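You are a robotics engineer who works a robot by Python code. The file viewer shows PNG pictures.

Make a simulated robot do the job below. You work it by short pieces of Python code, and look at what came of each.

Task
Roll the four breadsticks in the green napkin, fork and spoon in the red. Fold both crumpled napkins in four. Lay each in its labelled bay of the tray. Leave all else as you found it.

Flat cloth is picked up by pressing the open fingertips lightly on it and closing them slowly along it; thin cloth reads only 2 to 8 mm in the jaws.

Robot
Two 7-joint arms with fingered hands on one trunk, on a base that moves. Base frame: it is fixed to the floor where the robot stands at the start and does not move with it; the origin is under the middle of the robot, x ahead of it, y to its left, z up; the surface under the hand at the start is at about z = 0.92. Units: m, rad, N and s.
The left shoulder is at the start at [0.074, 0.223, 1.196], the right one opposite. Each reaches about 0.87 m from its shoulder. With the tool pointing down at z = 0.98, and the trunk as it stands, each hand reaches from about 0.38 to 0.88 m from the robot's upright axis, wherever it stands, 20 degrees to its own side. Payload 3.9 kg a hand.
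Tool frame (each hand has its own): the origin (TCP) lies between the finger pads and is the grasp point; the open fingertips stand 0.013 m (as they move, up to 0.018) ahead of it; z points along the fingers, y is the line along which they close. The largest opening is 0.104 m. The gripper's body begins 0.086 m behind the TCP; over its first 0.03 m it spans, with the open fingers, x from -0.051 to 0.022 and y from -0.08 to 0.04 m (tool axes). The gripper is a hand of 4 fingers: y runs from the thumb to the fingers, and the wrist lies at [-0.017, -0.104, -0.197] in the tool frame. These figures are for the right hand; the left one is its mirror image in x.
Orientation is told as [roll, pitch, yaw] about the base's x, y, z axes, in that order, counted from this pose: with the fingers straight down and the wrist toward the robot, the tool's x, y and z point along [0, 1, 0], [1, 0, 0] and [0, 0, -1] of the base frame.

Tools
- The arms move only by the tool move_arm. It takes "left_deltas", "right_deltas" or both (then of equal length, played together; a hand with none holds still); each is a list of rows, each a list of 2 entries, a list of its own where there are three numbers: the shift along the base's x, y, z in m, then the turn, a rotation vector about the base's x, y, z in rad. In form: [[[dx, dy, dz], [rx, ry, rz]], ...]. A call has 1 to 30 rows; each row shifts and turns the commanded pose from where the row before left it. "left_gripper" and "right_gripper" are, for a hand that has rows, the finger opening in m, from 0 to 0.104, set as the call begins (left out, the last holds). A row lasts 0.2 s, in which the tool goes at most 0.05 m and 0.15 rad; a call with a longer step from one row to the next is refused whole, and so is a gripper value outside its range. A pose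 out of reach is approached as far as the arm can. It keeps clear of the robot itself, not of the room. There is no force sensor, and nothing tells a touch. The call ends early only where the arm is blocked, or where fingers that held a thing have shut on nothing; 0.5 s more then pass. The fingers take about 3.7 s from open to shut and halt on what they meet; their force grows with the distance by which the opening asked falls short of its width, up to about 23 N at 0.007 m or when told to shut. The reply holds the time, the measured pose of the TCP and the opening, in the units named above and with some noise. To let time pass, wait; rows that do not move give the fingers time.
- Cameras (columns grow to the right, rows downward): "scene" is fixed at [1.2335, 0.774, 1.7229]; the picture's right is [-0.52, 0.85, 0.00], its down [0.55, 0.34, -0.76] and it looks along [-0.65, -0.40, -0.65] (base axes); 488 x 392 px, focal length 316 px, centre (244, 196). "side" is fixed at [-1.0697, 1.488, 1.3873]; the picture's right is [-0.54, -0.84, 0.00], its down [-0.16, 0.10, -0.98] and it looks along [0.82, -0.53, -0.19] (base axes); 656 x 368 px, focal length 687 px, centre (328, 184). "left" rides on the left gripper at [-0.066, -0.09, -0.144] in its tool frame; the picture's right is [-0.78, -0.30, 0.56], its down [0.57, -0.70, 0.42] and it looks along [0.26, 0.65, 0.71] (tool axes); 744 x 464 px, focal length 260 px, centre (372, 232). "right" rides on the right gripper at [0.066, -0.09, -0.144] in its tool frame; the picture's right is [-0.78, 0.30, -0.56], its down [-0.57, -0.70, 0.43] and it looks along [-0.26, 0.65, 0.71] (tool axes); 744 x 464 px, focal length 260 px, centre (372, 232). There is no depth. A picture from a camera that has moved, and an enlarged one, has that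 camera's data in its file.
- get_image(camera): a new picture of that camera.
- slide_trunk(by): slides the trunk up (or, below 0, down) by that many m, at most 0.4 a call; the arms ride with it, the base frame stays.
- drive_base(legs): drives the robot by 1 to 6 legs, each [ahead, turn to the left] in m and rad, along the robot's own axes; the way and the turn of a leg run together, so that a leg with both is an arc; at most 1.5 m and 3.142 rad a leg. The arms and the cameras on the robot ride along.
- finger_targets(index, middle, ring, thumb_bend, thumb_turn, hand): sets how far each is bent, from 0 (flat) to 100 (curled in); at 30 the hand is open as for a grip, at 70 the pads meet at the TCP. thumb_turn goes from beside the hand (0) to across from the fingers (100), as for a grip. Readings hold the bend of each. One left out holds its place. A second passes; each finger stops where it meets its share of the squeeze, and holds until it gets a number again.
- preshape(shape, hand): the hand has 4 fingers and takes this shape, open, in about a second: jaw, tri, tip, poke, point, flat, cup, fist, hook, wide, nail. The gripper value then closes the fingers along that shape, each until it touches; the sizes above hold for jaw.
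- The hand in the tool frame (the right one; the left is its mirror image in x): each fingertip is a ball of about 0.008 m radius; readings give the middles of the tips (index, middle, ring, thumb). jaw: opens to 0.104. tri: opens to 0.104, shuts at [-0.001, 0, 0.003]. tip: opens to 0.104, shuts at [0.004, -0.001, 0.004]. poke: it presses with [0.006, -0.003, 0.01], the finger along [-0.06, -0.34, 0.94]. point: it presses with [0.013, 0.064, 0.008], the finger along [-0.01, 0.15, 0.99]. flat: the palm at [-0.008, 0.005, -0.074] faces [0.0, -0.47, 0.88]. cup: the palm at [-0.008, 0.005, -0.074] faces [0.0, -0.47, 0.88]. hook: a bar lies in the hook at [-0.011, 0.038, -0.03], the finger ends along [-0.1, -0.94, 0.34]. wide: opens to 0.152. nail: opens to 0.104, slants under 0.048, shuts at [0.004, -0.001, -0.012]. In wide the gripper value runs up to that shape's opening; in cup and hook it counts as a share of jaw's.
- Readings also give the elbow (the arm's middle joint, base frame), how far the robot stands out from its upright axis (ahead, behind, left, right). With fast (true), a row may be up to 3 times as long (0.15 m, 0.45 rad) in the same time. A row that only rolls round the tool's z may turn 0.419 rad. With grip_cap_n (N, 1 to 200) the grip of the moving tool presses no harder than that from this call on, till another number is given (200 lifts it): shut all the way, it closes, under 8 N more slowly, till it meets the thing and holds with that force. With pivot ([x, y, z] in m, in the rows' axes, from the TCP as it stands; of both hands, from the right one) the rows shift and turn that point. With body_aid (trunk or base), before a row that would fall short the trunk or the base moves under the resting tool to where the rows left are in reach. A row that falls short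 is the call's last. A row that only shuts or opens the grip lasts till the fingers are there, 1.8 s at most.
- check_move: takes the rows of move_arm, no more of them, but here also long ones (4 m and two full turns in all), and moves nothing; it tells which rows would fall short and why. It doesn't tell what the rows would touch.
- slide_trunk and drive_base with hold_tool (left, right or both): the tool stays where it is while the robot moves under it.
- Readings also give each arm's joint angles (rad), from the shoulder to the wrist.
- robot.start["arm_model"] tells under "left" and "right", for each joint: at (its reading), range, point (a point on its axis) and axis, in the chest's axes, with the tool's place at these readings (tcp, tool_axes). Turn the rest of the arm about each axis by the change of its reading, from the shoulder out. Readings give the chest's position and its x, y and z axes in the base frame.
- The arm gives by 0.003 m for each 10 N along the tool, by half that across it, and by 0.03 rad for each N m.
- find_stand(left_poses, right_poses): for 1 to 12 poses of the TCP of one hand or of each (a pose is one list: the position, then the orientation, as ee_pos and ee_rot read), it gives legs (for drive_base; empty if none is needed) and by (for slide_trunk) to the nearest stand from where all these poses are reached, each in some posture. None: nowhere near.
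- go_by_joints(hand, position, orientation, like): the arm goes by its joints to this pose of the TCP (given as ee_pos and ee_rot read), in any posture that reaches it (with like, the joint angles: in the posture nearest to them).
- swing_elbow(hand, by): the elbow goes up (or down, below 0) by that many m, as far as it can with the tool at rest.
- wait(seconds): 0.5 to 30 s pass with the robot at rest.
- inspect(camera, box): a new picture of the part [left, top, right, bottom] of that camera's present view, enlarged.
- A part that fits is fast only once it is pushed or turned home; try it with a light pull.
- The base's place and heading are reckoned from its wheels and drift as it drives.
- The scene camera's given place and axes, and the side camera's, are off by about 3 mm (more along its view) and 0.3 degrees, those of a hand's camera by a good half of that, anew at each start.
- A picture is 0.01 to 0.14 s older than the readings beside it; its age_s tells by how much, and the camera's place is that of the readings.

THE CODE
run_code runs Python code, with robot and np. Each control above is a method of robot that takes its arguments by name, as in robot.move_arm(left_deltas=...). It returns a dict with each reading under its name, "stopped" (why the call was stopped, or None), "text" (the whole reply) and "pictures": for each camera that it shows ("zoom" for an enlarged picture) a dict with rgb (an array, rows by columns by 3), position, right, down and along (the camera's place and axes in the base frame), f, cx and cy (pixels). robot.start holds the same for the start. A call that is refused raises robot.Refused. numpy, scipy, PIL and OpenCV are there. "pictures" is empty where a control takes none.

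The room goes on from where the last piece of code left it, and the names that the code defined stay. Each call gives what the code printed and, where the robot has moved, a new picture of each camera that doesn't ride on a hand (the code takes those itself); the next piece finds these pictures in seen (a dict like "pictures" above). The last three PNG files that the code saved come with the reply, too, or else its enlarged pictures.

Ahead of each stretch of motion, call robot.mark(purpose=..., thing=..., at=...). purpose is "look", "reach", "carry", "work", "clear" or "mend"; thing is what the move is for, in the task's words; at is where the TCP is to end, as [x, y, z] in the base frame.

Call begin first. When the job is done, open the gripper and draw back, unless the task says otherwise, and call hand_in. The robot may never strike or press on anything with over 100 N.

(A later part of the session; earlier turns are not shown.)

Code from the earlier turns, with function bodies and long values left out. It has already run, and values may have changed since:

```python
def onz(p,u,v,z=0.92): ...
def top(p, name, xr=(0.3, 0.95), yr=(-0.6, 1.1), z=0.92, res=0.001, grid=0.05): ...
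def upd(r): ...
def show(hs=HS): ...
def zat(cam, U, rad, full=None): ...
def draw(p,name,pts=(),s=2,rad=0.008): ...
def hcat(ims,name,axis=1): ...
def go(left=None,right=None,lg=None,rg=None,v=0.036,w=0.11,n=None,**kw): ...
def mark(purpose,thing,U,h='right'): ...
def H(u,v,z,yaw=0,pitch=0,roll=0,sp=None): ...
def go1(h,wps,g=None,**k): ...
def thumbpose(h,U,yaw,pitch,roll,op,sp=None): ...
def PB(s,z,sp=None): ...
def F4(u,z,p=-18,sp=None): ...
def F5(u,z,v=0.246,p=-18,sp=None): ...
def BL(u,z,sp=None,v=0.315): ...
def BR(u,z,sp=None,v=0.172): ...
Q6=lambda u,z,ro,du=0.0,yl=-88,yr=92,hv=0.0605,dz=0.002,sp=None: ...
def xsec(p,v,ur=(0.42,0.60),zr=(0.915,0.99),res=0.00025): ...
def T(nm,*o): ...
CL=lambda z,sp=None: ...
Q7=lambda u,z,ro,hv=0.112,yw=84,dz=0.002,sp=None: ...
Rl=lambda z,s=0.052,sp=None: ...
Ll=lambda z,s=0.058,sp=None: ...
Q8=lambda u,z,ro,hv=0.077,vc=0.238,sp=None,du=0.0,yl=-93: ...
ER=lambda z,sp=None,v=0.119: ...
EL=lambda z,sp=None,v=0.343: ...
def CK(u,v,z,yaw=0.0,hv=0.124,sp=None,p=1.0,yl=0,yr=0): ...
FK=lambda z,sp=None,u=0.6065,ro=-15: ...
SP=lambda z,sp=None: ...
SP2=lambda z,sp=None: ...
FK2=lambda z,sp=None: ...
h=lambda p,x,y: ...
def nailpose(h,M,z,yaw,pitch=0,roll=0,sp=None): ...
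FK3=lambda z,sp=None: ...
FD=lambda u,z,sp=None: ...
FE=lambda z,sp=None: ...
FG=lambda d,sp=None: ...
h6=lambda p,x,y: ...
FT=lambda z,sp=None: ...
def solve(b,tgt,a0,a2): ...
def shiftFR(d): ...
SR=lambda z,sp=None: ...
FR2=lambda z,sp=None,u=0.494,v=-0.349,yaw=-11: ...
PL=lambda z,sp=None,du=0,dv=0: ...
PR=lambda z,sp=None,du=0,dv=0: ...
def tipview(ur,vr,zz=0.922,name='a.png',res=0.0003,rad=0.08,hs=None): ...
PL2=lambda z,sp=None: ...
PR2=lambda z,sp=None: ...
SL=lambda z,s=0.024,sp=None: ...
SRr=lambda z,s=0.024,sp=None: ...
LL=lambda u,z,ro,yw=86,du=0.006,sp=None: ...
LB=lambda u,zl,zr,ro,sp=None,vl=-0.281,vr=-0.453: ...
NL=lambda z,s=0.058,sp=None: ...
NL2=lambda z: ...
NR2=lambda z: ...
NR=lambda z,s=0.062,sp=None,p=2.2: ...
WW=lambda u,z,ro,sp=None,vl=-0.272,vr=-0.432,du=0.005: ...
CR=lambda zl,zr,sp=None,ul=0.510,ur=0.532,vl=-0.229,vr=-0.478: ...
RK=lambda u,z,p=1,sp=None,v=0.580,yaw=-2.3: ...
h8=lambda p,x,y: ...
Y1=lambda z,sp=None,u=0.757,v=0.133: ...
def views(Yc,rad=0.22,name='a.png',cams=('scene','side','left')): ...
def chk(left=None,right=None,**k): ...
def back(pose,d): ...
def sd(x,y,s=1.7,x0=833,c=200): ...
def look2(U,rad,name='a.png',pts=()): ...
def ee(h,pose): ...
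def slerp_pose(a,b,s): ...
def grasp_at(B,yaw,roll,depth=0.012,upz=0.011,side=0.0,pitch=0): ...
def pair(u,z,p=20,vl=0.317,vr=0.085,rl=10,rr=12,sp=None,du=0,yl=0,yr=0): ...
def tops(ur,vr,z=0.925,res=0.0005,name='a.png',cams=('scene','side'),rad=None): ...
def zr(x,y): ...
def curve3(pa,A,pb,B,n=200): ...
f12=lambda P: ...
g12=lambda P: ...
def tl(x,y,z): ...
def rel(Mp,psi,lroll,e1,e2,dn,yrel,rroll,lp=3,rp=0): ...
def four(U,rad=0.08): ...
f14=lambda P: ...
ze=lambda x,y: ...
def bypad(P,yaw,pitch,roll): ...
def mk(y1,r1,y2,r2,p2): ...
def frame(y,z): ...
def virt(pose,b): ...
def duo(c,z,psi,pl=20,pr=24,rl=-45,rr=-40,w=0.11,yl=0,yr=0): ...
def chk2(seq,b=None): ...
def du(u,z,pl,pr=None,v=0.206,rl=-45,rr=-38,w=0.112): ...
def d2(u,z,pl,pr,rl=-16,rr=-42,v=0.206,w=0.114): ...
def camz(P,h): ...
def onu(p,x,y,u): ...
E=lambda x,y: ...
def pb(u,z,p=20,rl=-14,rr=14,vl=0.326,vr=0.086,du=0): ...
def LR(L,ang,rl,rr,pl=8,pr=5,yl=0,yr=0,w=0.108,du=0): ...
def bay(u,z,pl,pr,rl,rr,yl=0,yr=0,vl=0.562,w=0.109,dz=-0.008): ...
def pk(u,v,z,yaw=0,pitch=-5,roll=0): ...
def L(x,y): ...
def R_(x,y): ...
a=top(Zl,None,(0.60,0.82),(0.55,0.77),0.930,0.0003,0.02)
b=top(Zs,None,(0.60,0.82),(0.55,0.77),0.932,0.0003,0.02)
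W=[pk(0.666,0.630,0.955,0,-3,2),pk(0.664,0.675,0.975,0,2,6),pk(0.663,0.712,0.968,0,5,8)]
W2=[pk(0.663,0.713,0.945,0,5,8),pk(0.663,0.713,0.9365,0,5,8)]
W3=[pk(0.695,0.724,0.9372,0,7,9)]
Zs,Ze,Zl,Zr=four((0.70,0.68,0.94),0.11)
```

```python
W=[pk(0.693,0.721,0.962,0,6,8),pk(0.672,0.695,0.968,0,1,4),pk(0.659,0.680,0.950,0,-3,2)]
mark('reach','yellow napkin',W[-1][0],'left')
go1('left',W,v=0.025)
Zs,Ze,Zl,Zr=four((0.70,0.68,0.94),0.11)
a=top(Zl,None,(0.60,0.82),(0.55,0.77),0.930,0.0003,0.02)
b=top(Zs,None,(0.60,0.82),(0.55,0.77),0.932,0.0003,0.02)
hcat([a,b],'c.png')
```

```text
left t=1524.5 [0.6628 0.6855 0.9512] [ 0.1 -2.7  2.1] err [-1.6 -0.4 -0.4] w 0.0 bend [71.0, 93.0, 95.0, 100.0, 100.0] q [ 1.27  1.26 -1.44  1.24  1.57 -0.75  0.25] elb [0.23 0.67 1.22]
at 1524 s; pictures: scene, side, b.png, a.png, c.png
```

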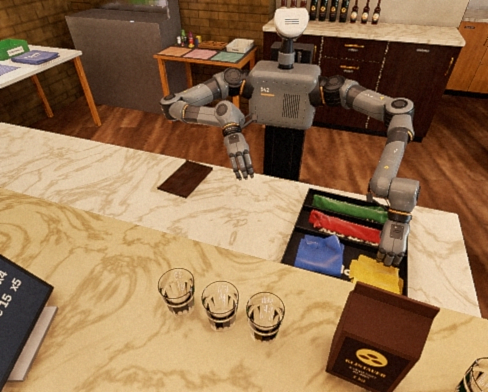

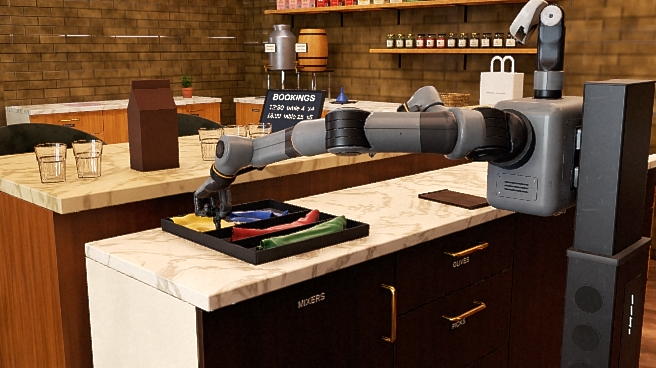

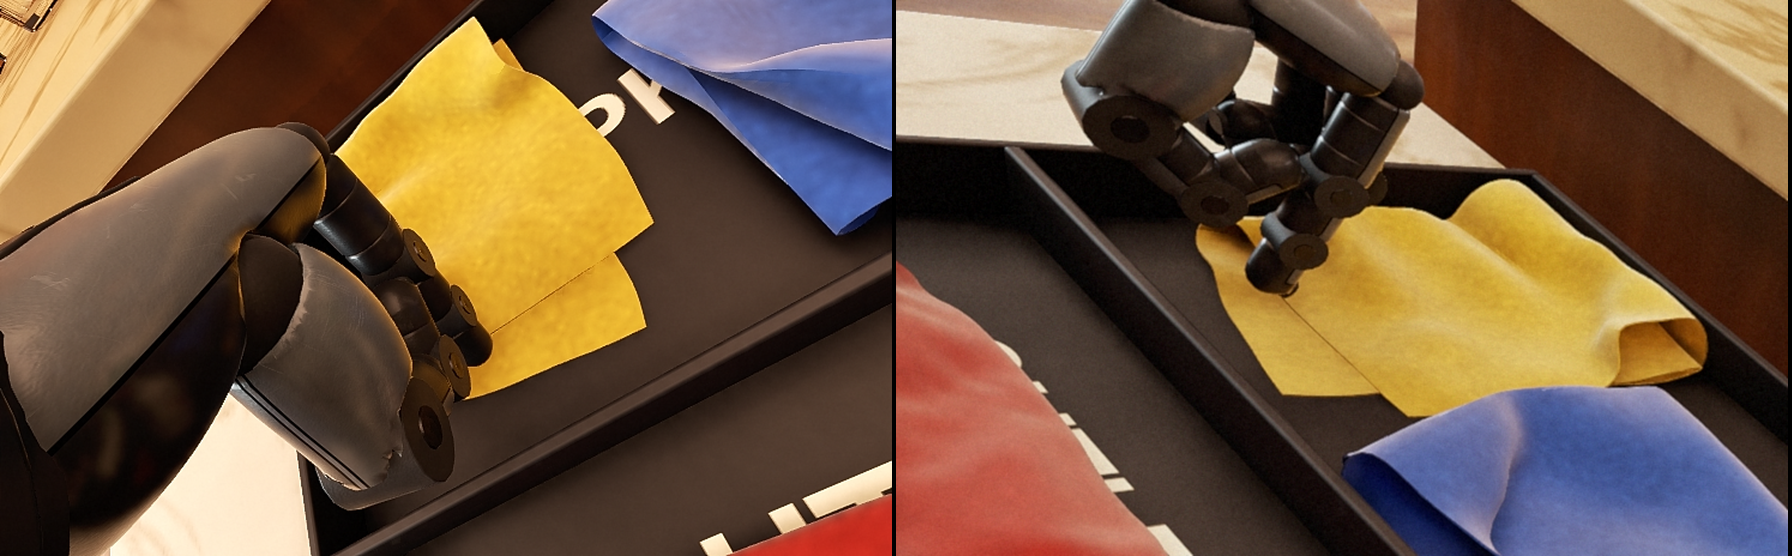

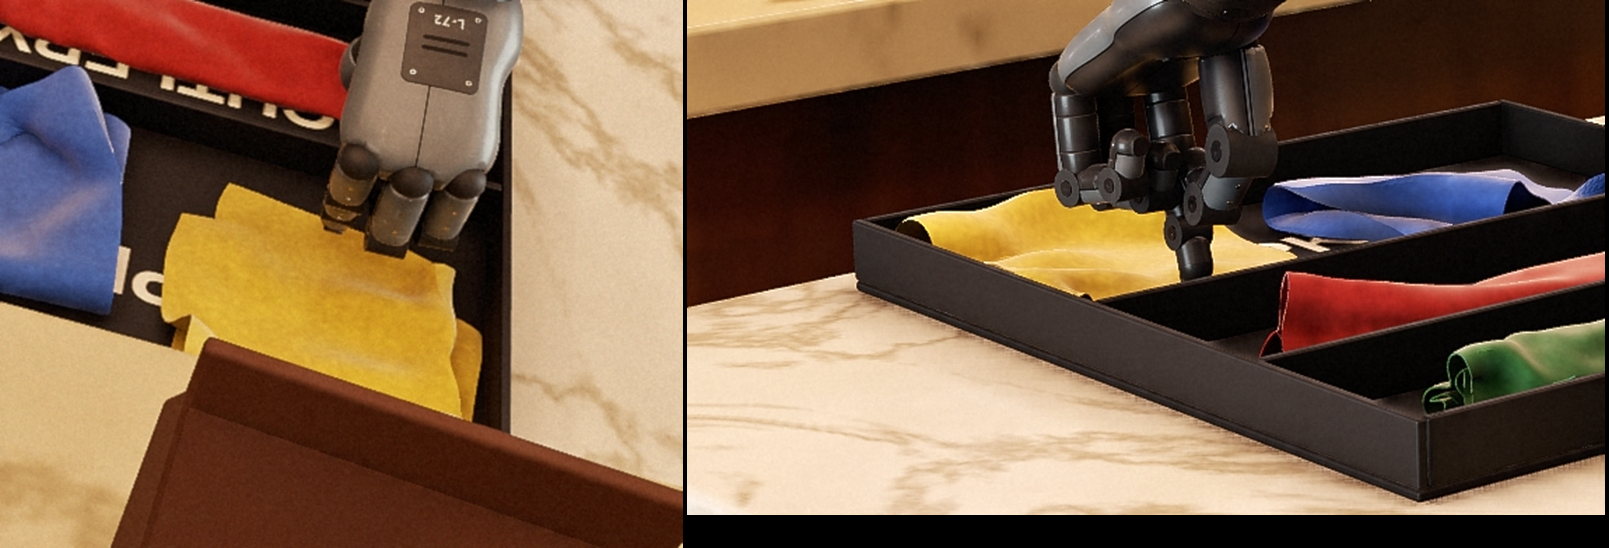

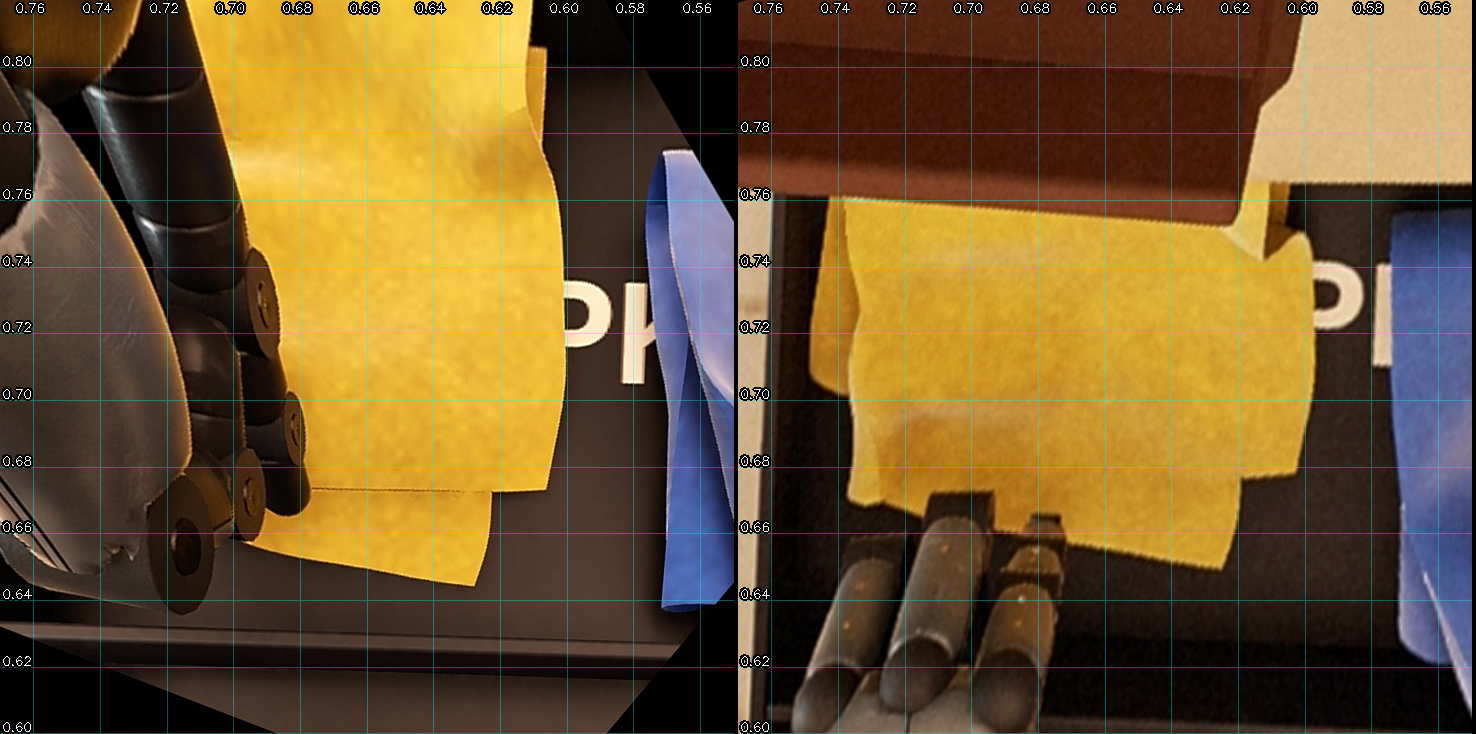

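```python
W2=[pk(0.654,0.654,0.946,0,-3,2),pk(0.653,0.651,0.9358,0,-3,2)]
W3=[pk(0.676,0.643,0.9358,0,-3,2)]
mark('work','yellow napkin',W3[-1][0],'left')
go1('left',W2,v=0.012)
go1('left',W3,v=0.005)
Zs,Ze,Zl,Zr=four((0.70,0.66,0.94),0.11)
```

```text
left t=1525.8 [0.6573 0.6569 0.9407] [ 0.2 -2.4  2.2] err [-1.1 -0.   3.3] w 0.0 bend [71.0, 93.0, 95.0, 100.0, 100.0] q [ 1.26  1.28 -1.46  1.35  1.45 -0.72  0.4 ] elb [0.22 0.67 1.22]
left t=1527.1 [0.6789 0.6481 0.9397] [ 0.1 -2.7  2.1] err [-2.5 -0.9  2.3] w 0.0 bend [73.0, 93.0, 95.0, 100.0, 100.0] q [ 1.29  1.19 -1.48  1.23  1.5  -0.73  0.35] elb [0.25 0.66 1.22]
at 1527 s; pictures: scene, side, b.png, a.png
```

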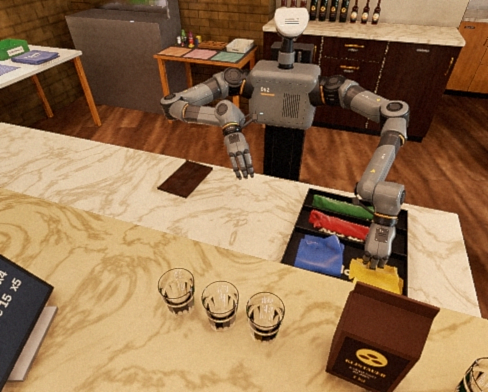

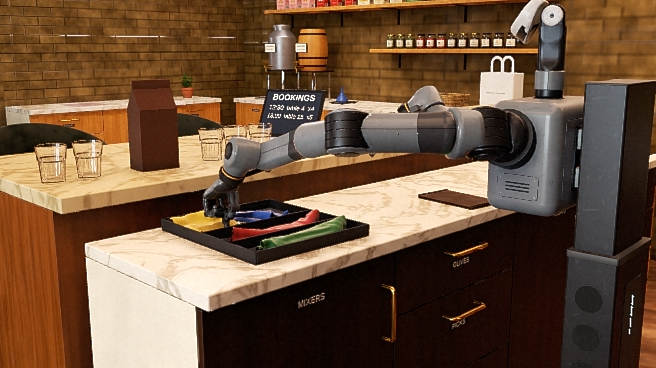

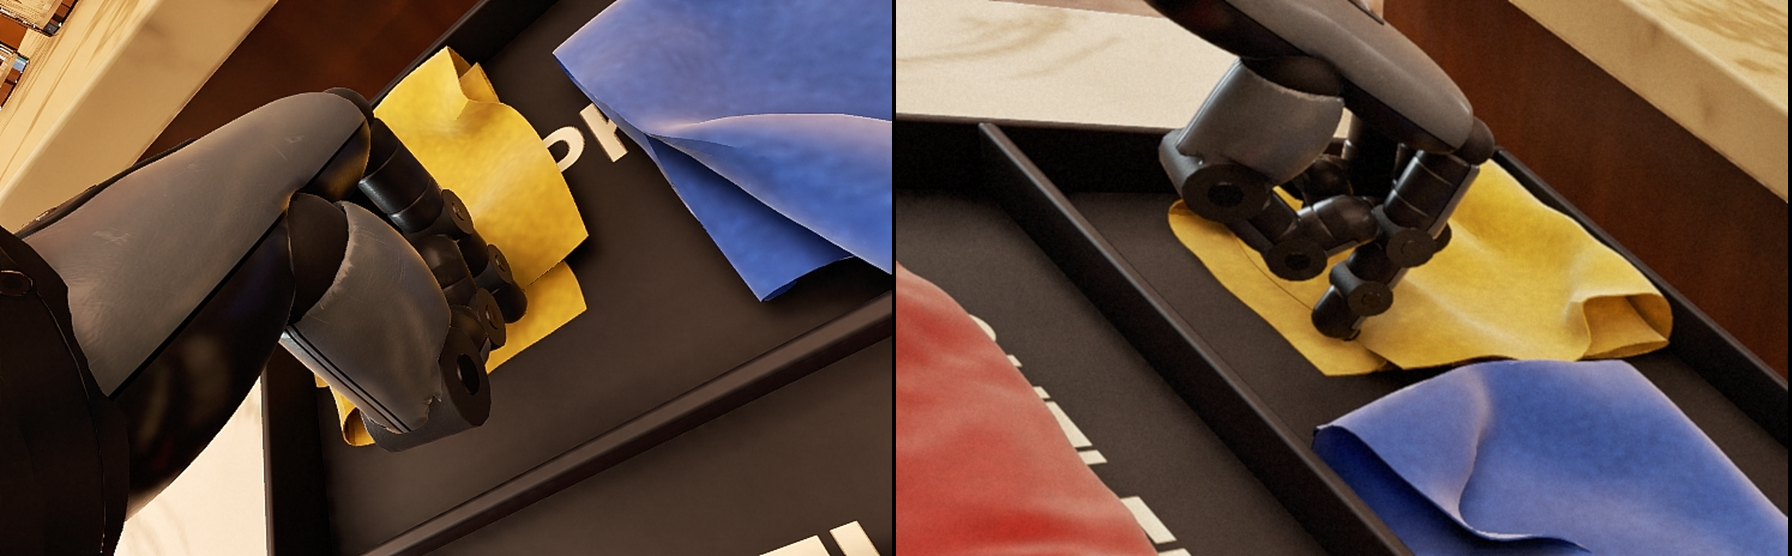

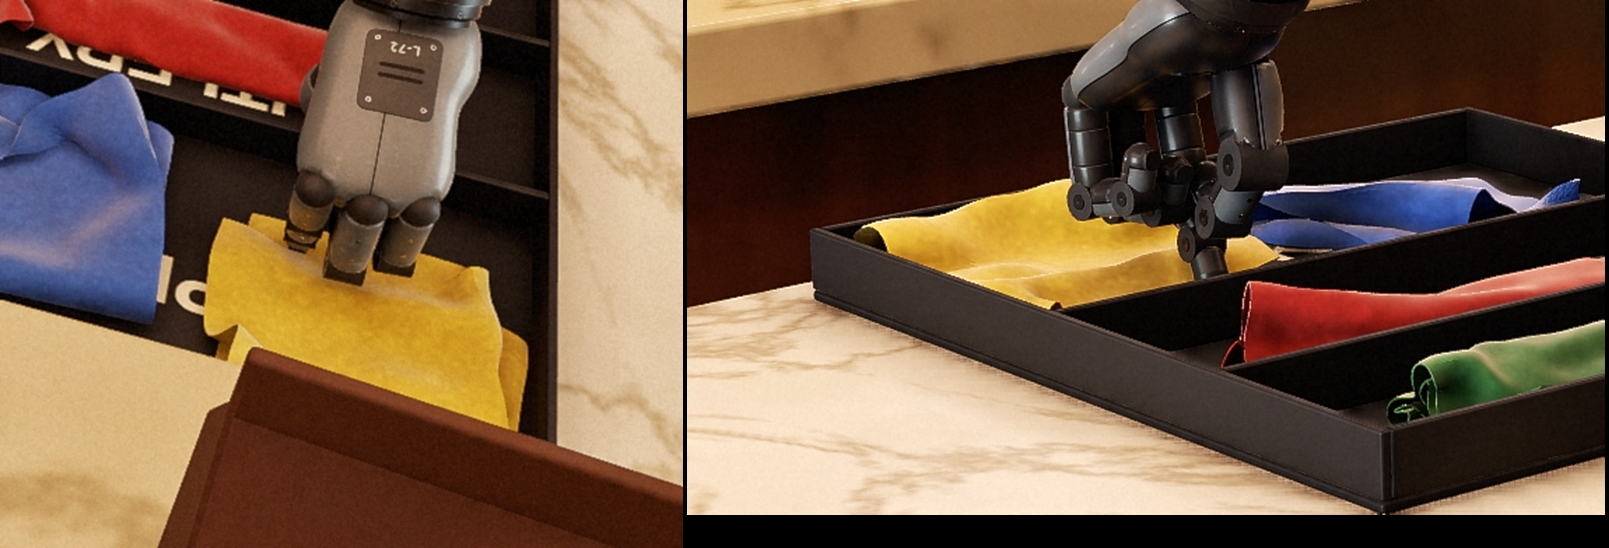

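```python
W=[pk(0.674,0.643,0.96,0,-3,2),pk(0.63,0.62,1.06,0,5,0)]
print(chk(left=W))
mark('clear','yellow napkin',W[-1][0],'left')
go1('left',W)
Zs,Ze,Zl,Zr=four((0.70,0.59,0.94),0.16)
a=top(Zl,None,(0.58,0.84),(0.40,0.78),0.935,0.0004,0.02)
b=top(Zs,None,(0.58,0.84),(0.40,0.78),0.935,0.0004,0.02)
hcat([a,b],'c.png')
```

```text
every row is in reach
left fingertips at the last pose, as now bent (base frame): [[0.47, 0.744, 1.065], [0.462, 0.76, 1.113], [0.454, 0.777, 1.12], [0.466, 0.743, 1.107]]
left t=1528.6 [0.6334 0.6239 1.0633] [-0.   5.2  0.3] err [-1.7 -2.1  1.1] w 0.0 bend [72.0, 93.0, 95.0, 100.0, 100.0] q [ 1.39  1.53 -1.42  1.69  1.41 -0.77  0.56] elb [0.17 0.7  1.27]
at 1529 s; pictures: scene, side, b.png, a.png, c.png
```

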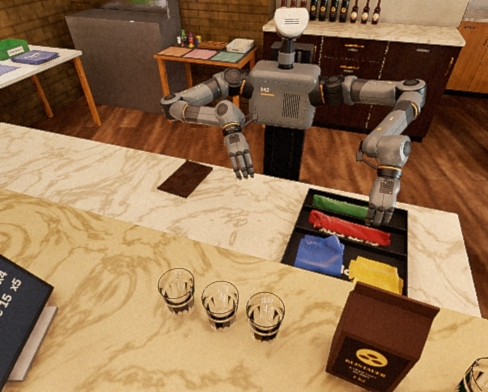

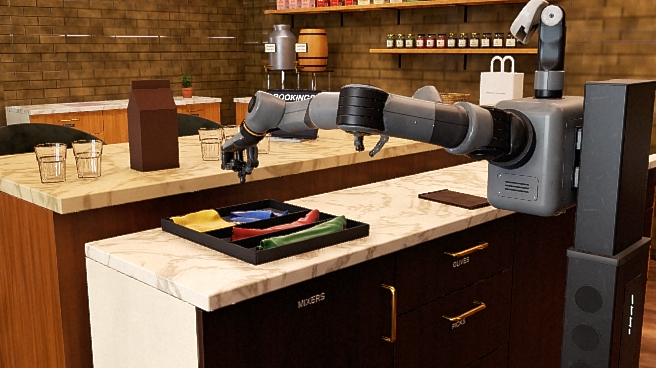

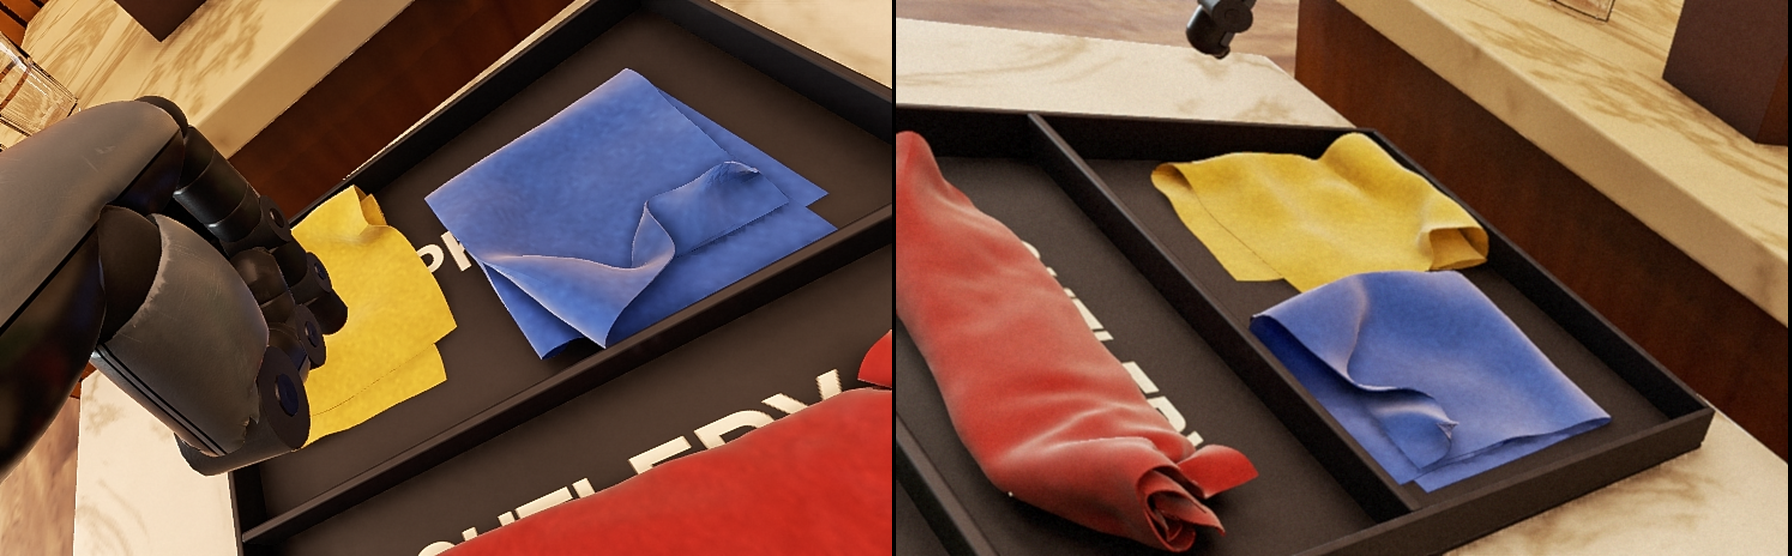

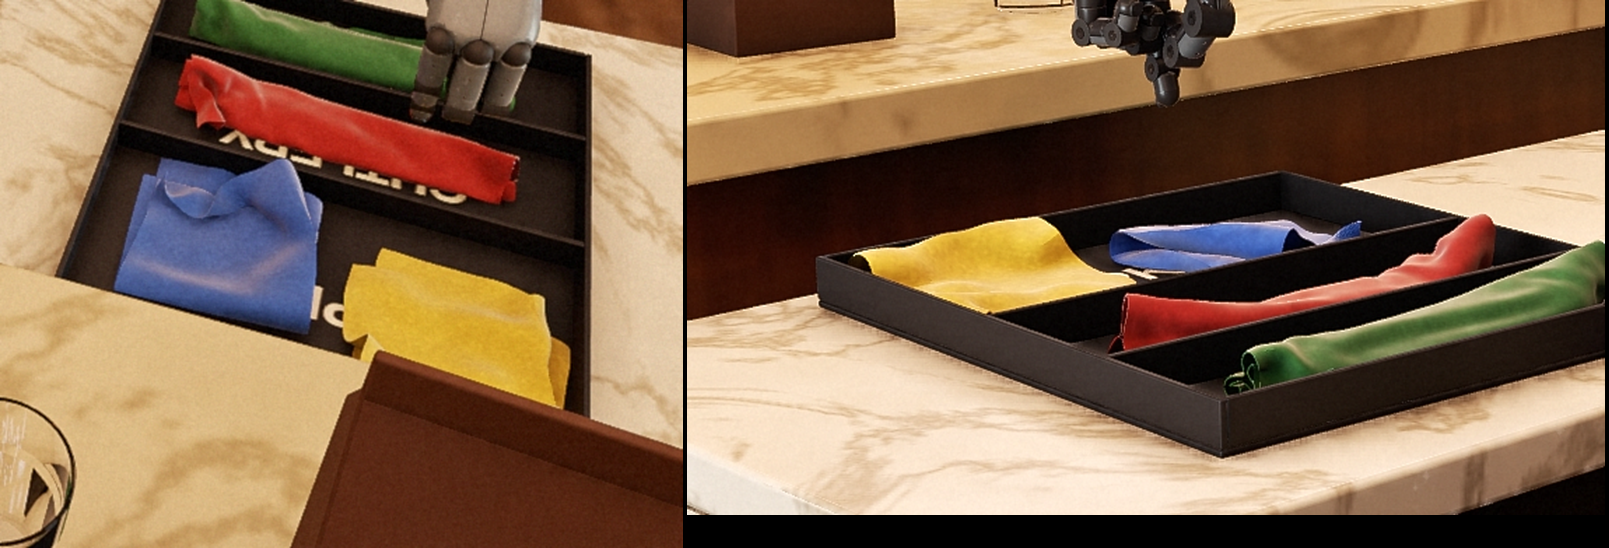

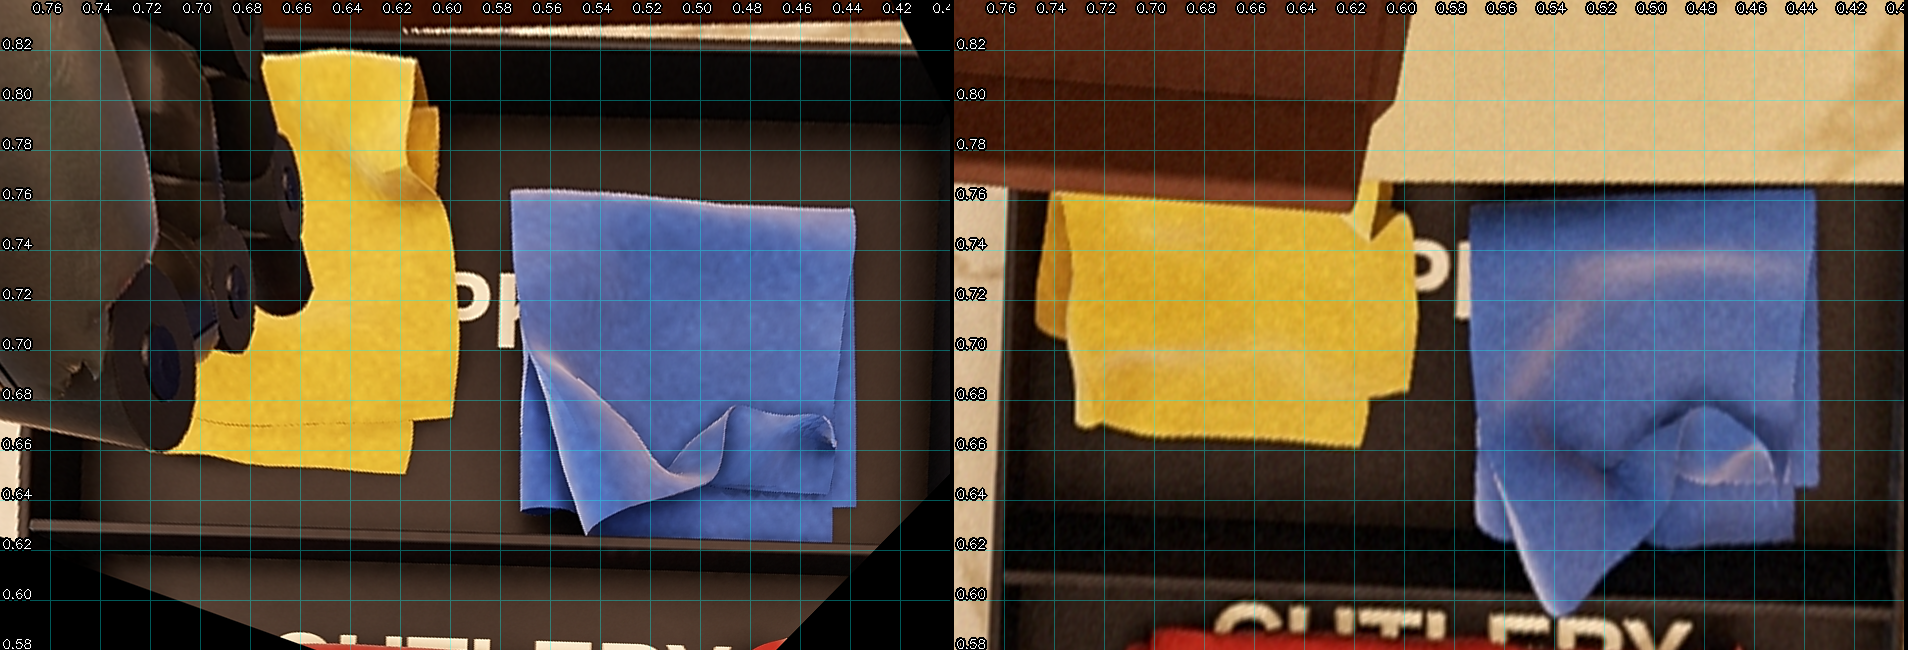

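```python
Zs,Ze,Zl,Zr=four((0.655,0.49,0.945),0.055)
```

```text
at 1529 s; pictures: b.png, a.png
```

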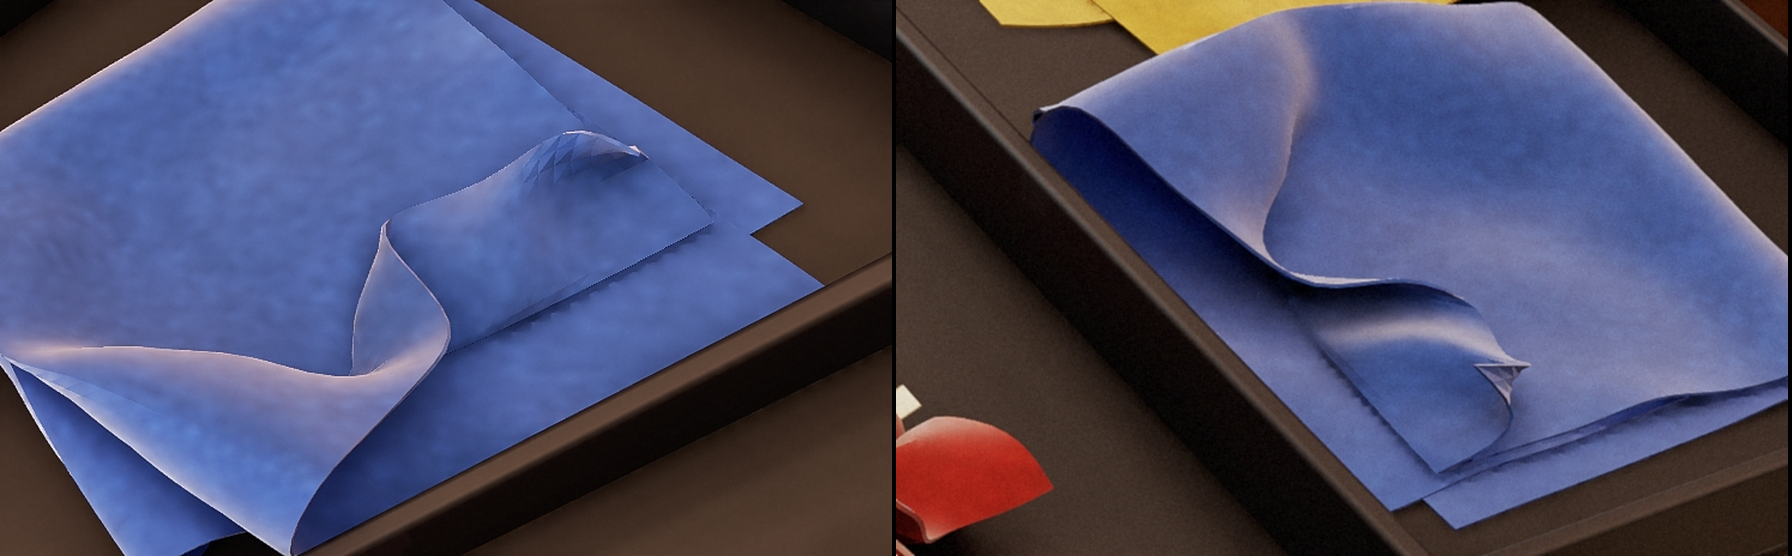

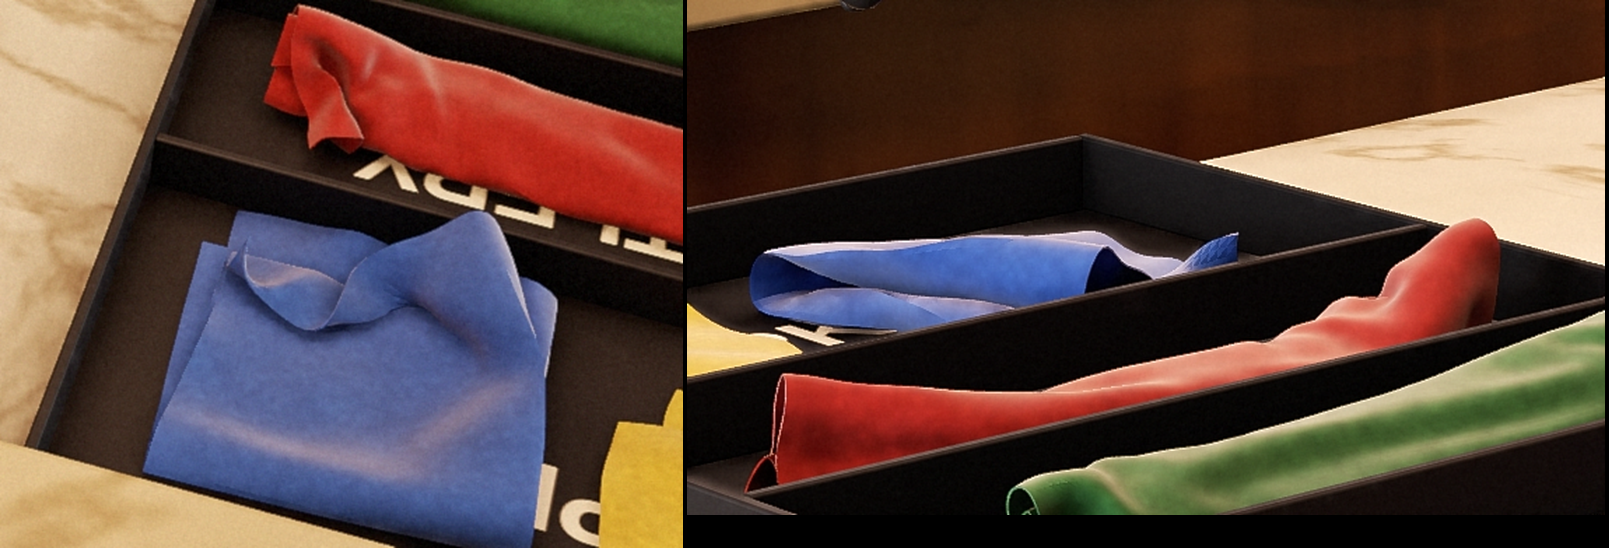

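```python
A=T('flap corner',L(645,153),R_(1529,367))
B=T('crease right',L(713,222),R_(1440,472))
C=T('bottom corner',L(802,204),R_(1456,528))
print('2nd corner',onz(*R_(1392,510),0.929))
T('flap peak',L(387,221),R_(1450,296))
T('crease left',L(447,352),R_(1305,322))
T('left loop',L(293,553),R_(1062,108))
print(np.linalg.norm(A-C), np.linalg.norm(A-onz(*R_(1392,510),0.929)))
```

```text
flap corner [0.6614 0.448  0.9464] [5.5 5.5]
crease right [0.6471 0.4457 0.9282] [1.5 1.5]
bottom corner [0.6426 0.4331 0.9253] [1.1 1.1]
2nd corner [0.6346 0.4402 0.929 ]
flap peak [0.678  0.4863 0.9355] [0.4 0.4]
crease left [0.6509 0.4957 0.9296] [1.9 1.9]
left loop [0.6255 0.544  0.9562] [6.1 6.1]
0.031936992604612725 0.032852395740628905
at 1529 s; pictures: none, as the robot has not moved
```

```python
WL=[H(0.47,0.52,1.15,0,10,0)]
WR=[H(0.47,-0.02,1.15,5,10,0)]
print(chk(left=WL,right=WR))
mark('clear','napkins',WL[-1][0],'left')
go(left=WL,right=WR,rg=0.104)
r=robot.preshape(shape='jaw',hand='left'); upd(r); show()
Zs,Ze,Zl,Zr=four((0.58,0.585,0.94),0.22)
```

```text
every row is in reach
left fingertips at the last pose, as now bent (base frame): [[0.336, 0.604, 1.152], [0.32, 0.619, 1.2], [0.312, 0.637, 1.207], [0.326, 0.603, 1.194]]
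right fingertips at the last pose, as now bent (base frame): [[0.461, 0.097, 1.154], [0.467, 0.077, 1.155], [0.473, 0.058, 1.158], [0.426, 0.076, 1.148]]
left t=1531.2 [0.4689 0.5193 1.1503] [ 0.1 10.1  0.1] err [-1.1 -0.7  0.3] w 0.0 bend [72.0, 93.0, 95.0, 100.0, 100.0] q [ 1.48  2.04 -1.26  2.47  1.33 -0.91  0.95] elb [0.02 0.71 1.31]
right t=1531.2 [ 0.4694 -0.0194  1.1506] [ 5.3 10.1  0.1] err [-0.6  0.6  0.6] w 0.1015 bend [31.0, 30.0, 30.0, 30.0, 98.0] q [ 0.48  0.74  0.08  2.51  0.75 -1.98  0.65] elb [ 0.22 -0.18  1.03]
left t=1532.1 [0.469  0.5191 1.1503] [ 0.1 10.   0.1] err [-1.  -0.9  0.3] w 0.0916 bend [35.0, 36.0, 37.0, 35.0, 98.0] q [ 1.48  2.04 -1.26  2.47  1.33 -0.91  0.95] elb [0.02 0.71 1.31]
right t=1532.1 [ 0.4694 -0.0195  1.1505] [ 5.3 10.1  0.1] err [-0.6  0.5  0.5] w 0.1015 bend [31.0, 30.0, 30.0, 30.0, 98.0] q [ 0.48  0.74  0.08  2.51  0.75 -1.98  0.65] elb [ 0.22 -0.18  1.03]
at 1532 s; pictures: scene, side, b.png, a.png
```

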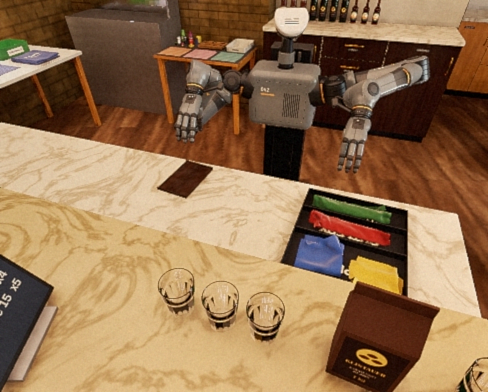

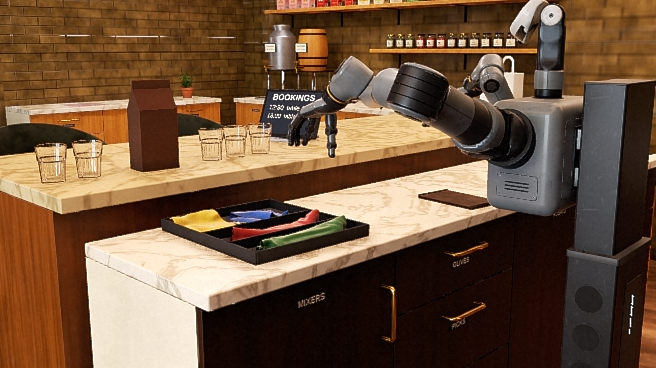

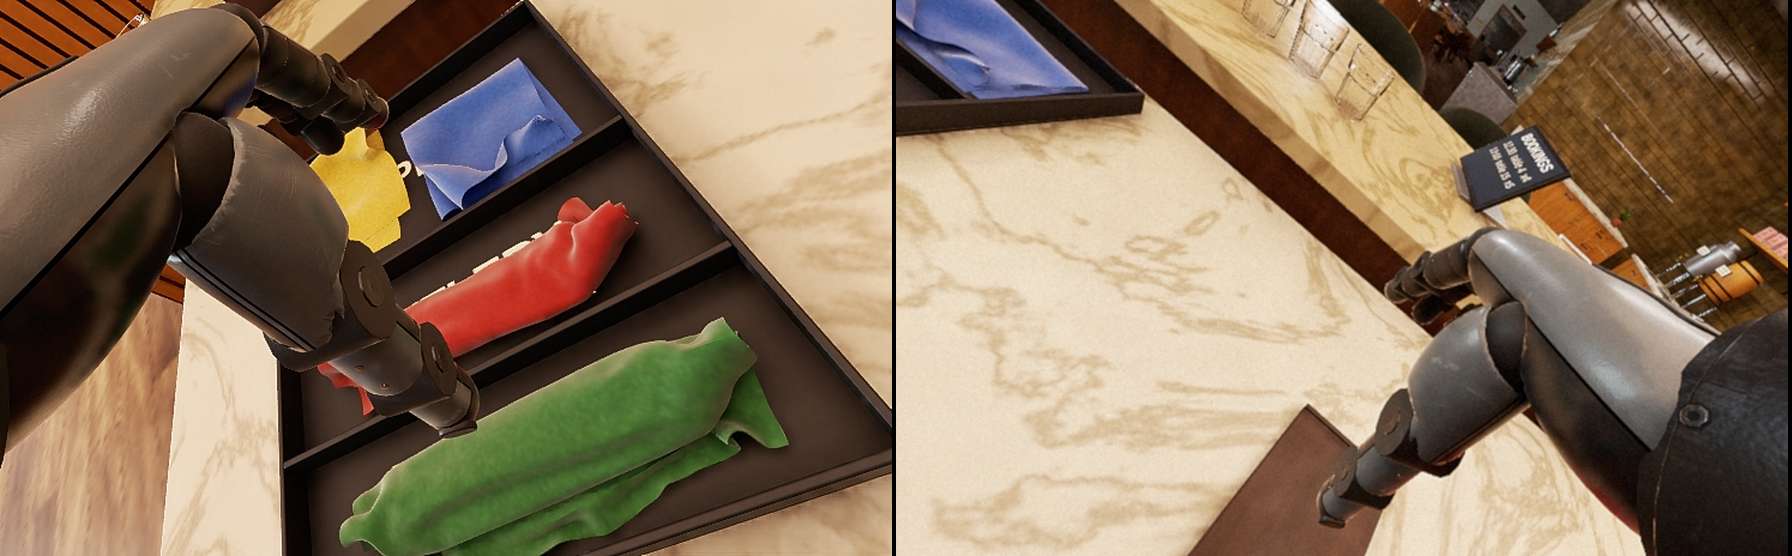

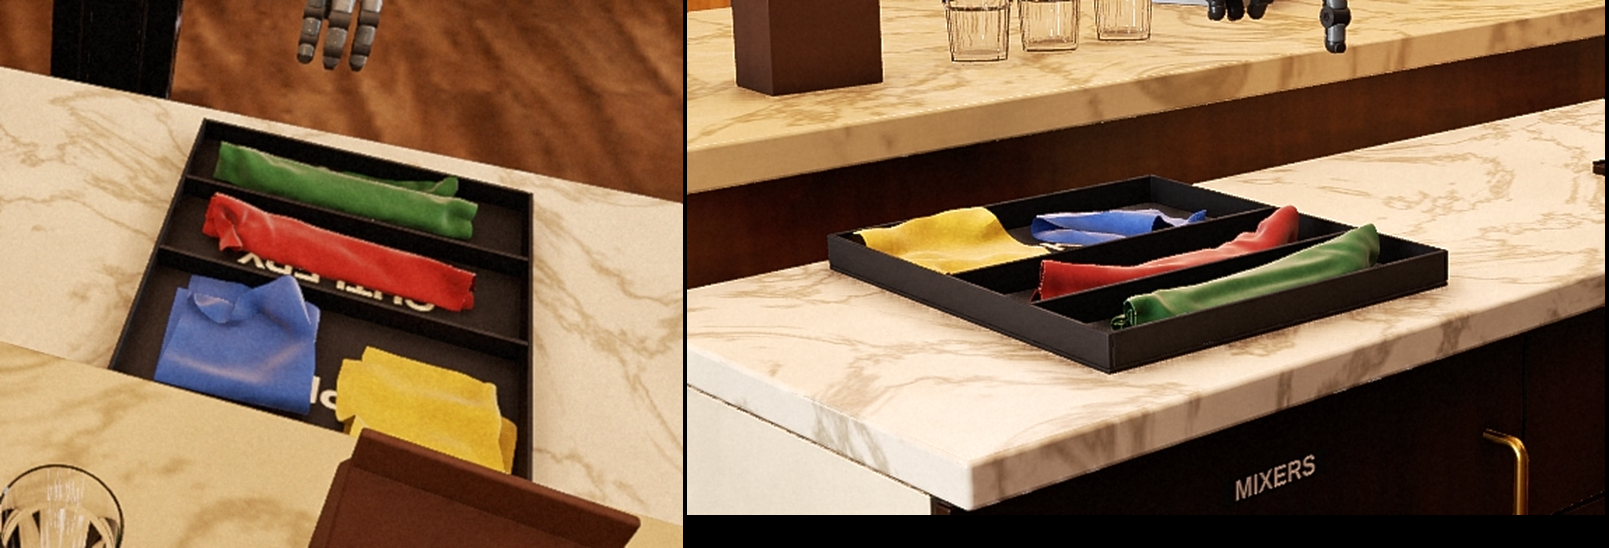

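```python
P0=robot.start['pictures']
s1=robot.get_image(camera='scene')['pictures']['scene']; e1=robot.get_image(camera='side')['pictures']['side']
hcat([draw(P0['scene'],None,[],1.7),draw(s1,None,[],1.7)],'a.png')
hcat([draw(P0['side'],None,[],1.35),draw(e1,None,[],1.35)],'b.png')
Z1=zat('left',(0.43,0.56,0.94),0.11); Z2=zat('side',(0.47,0.69,0.94),0.05)
hcat([draw(Z1,None,[],1.2),draw(Z2,None,[],1.4)],'c.png')
```

```text
at 1532 s; pictures: a.png, b.png, c.png
```

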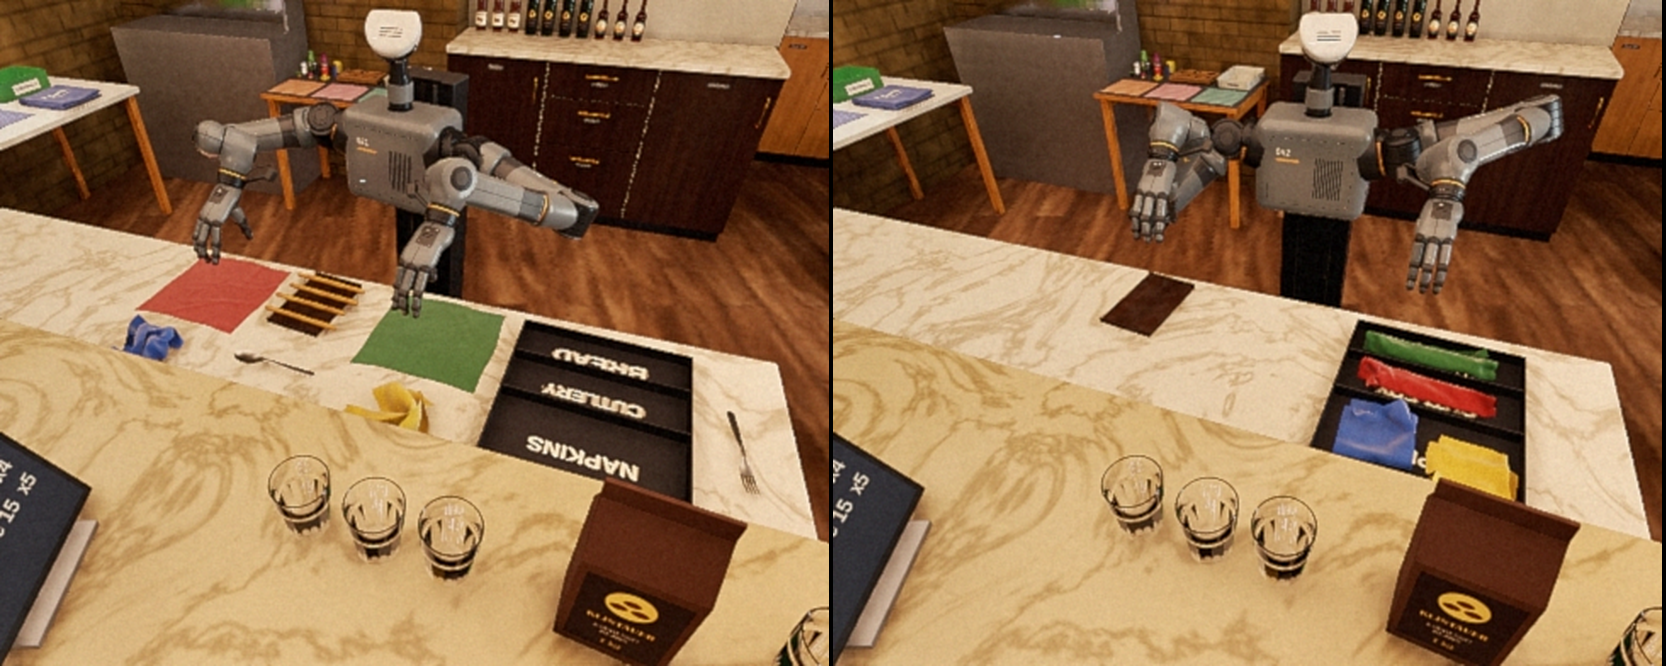

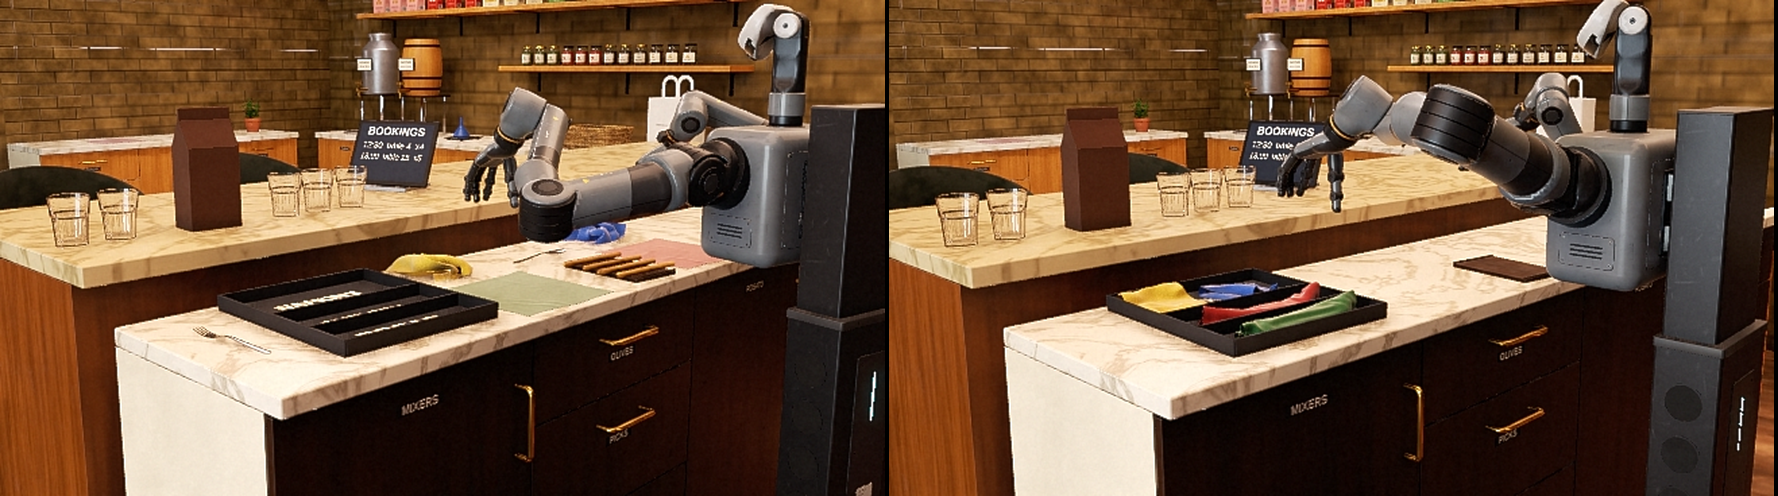

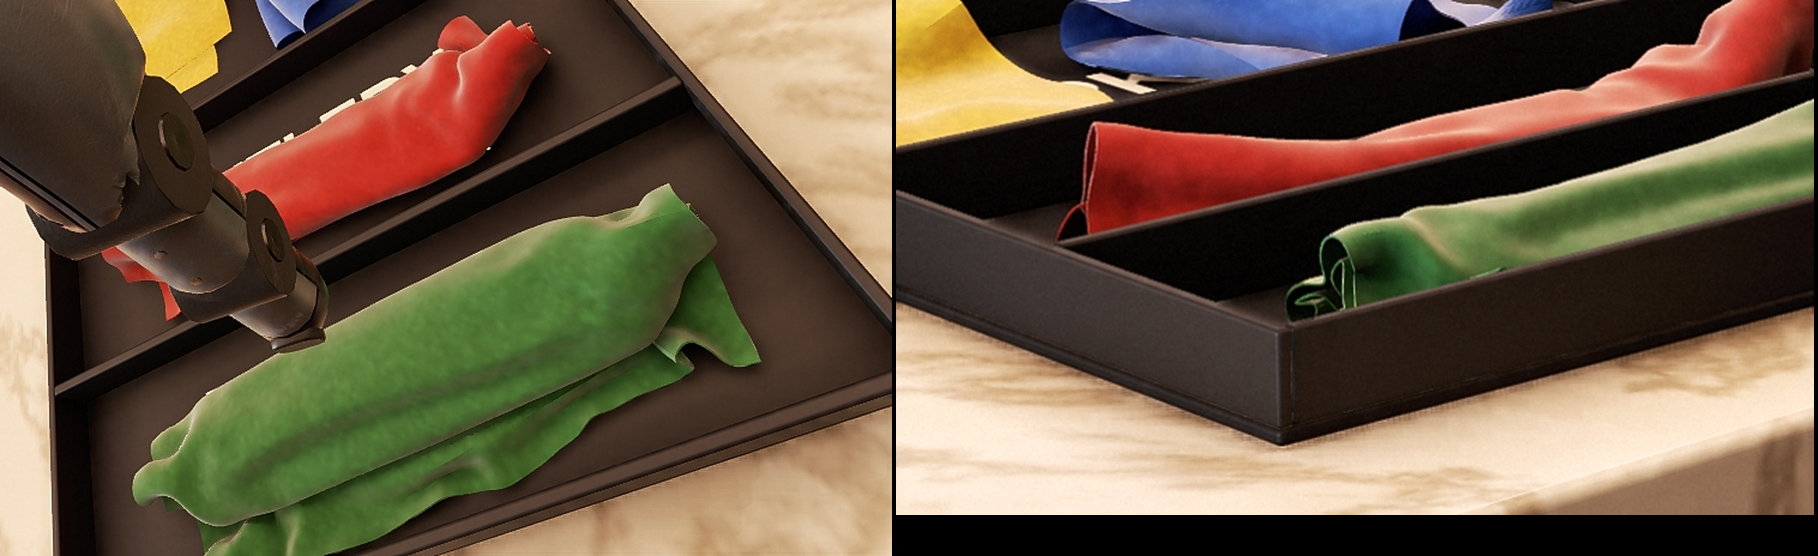

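Request:
hand_in()

```text
Handed in.
```

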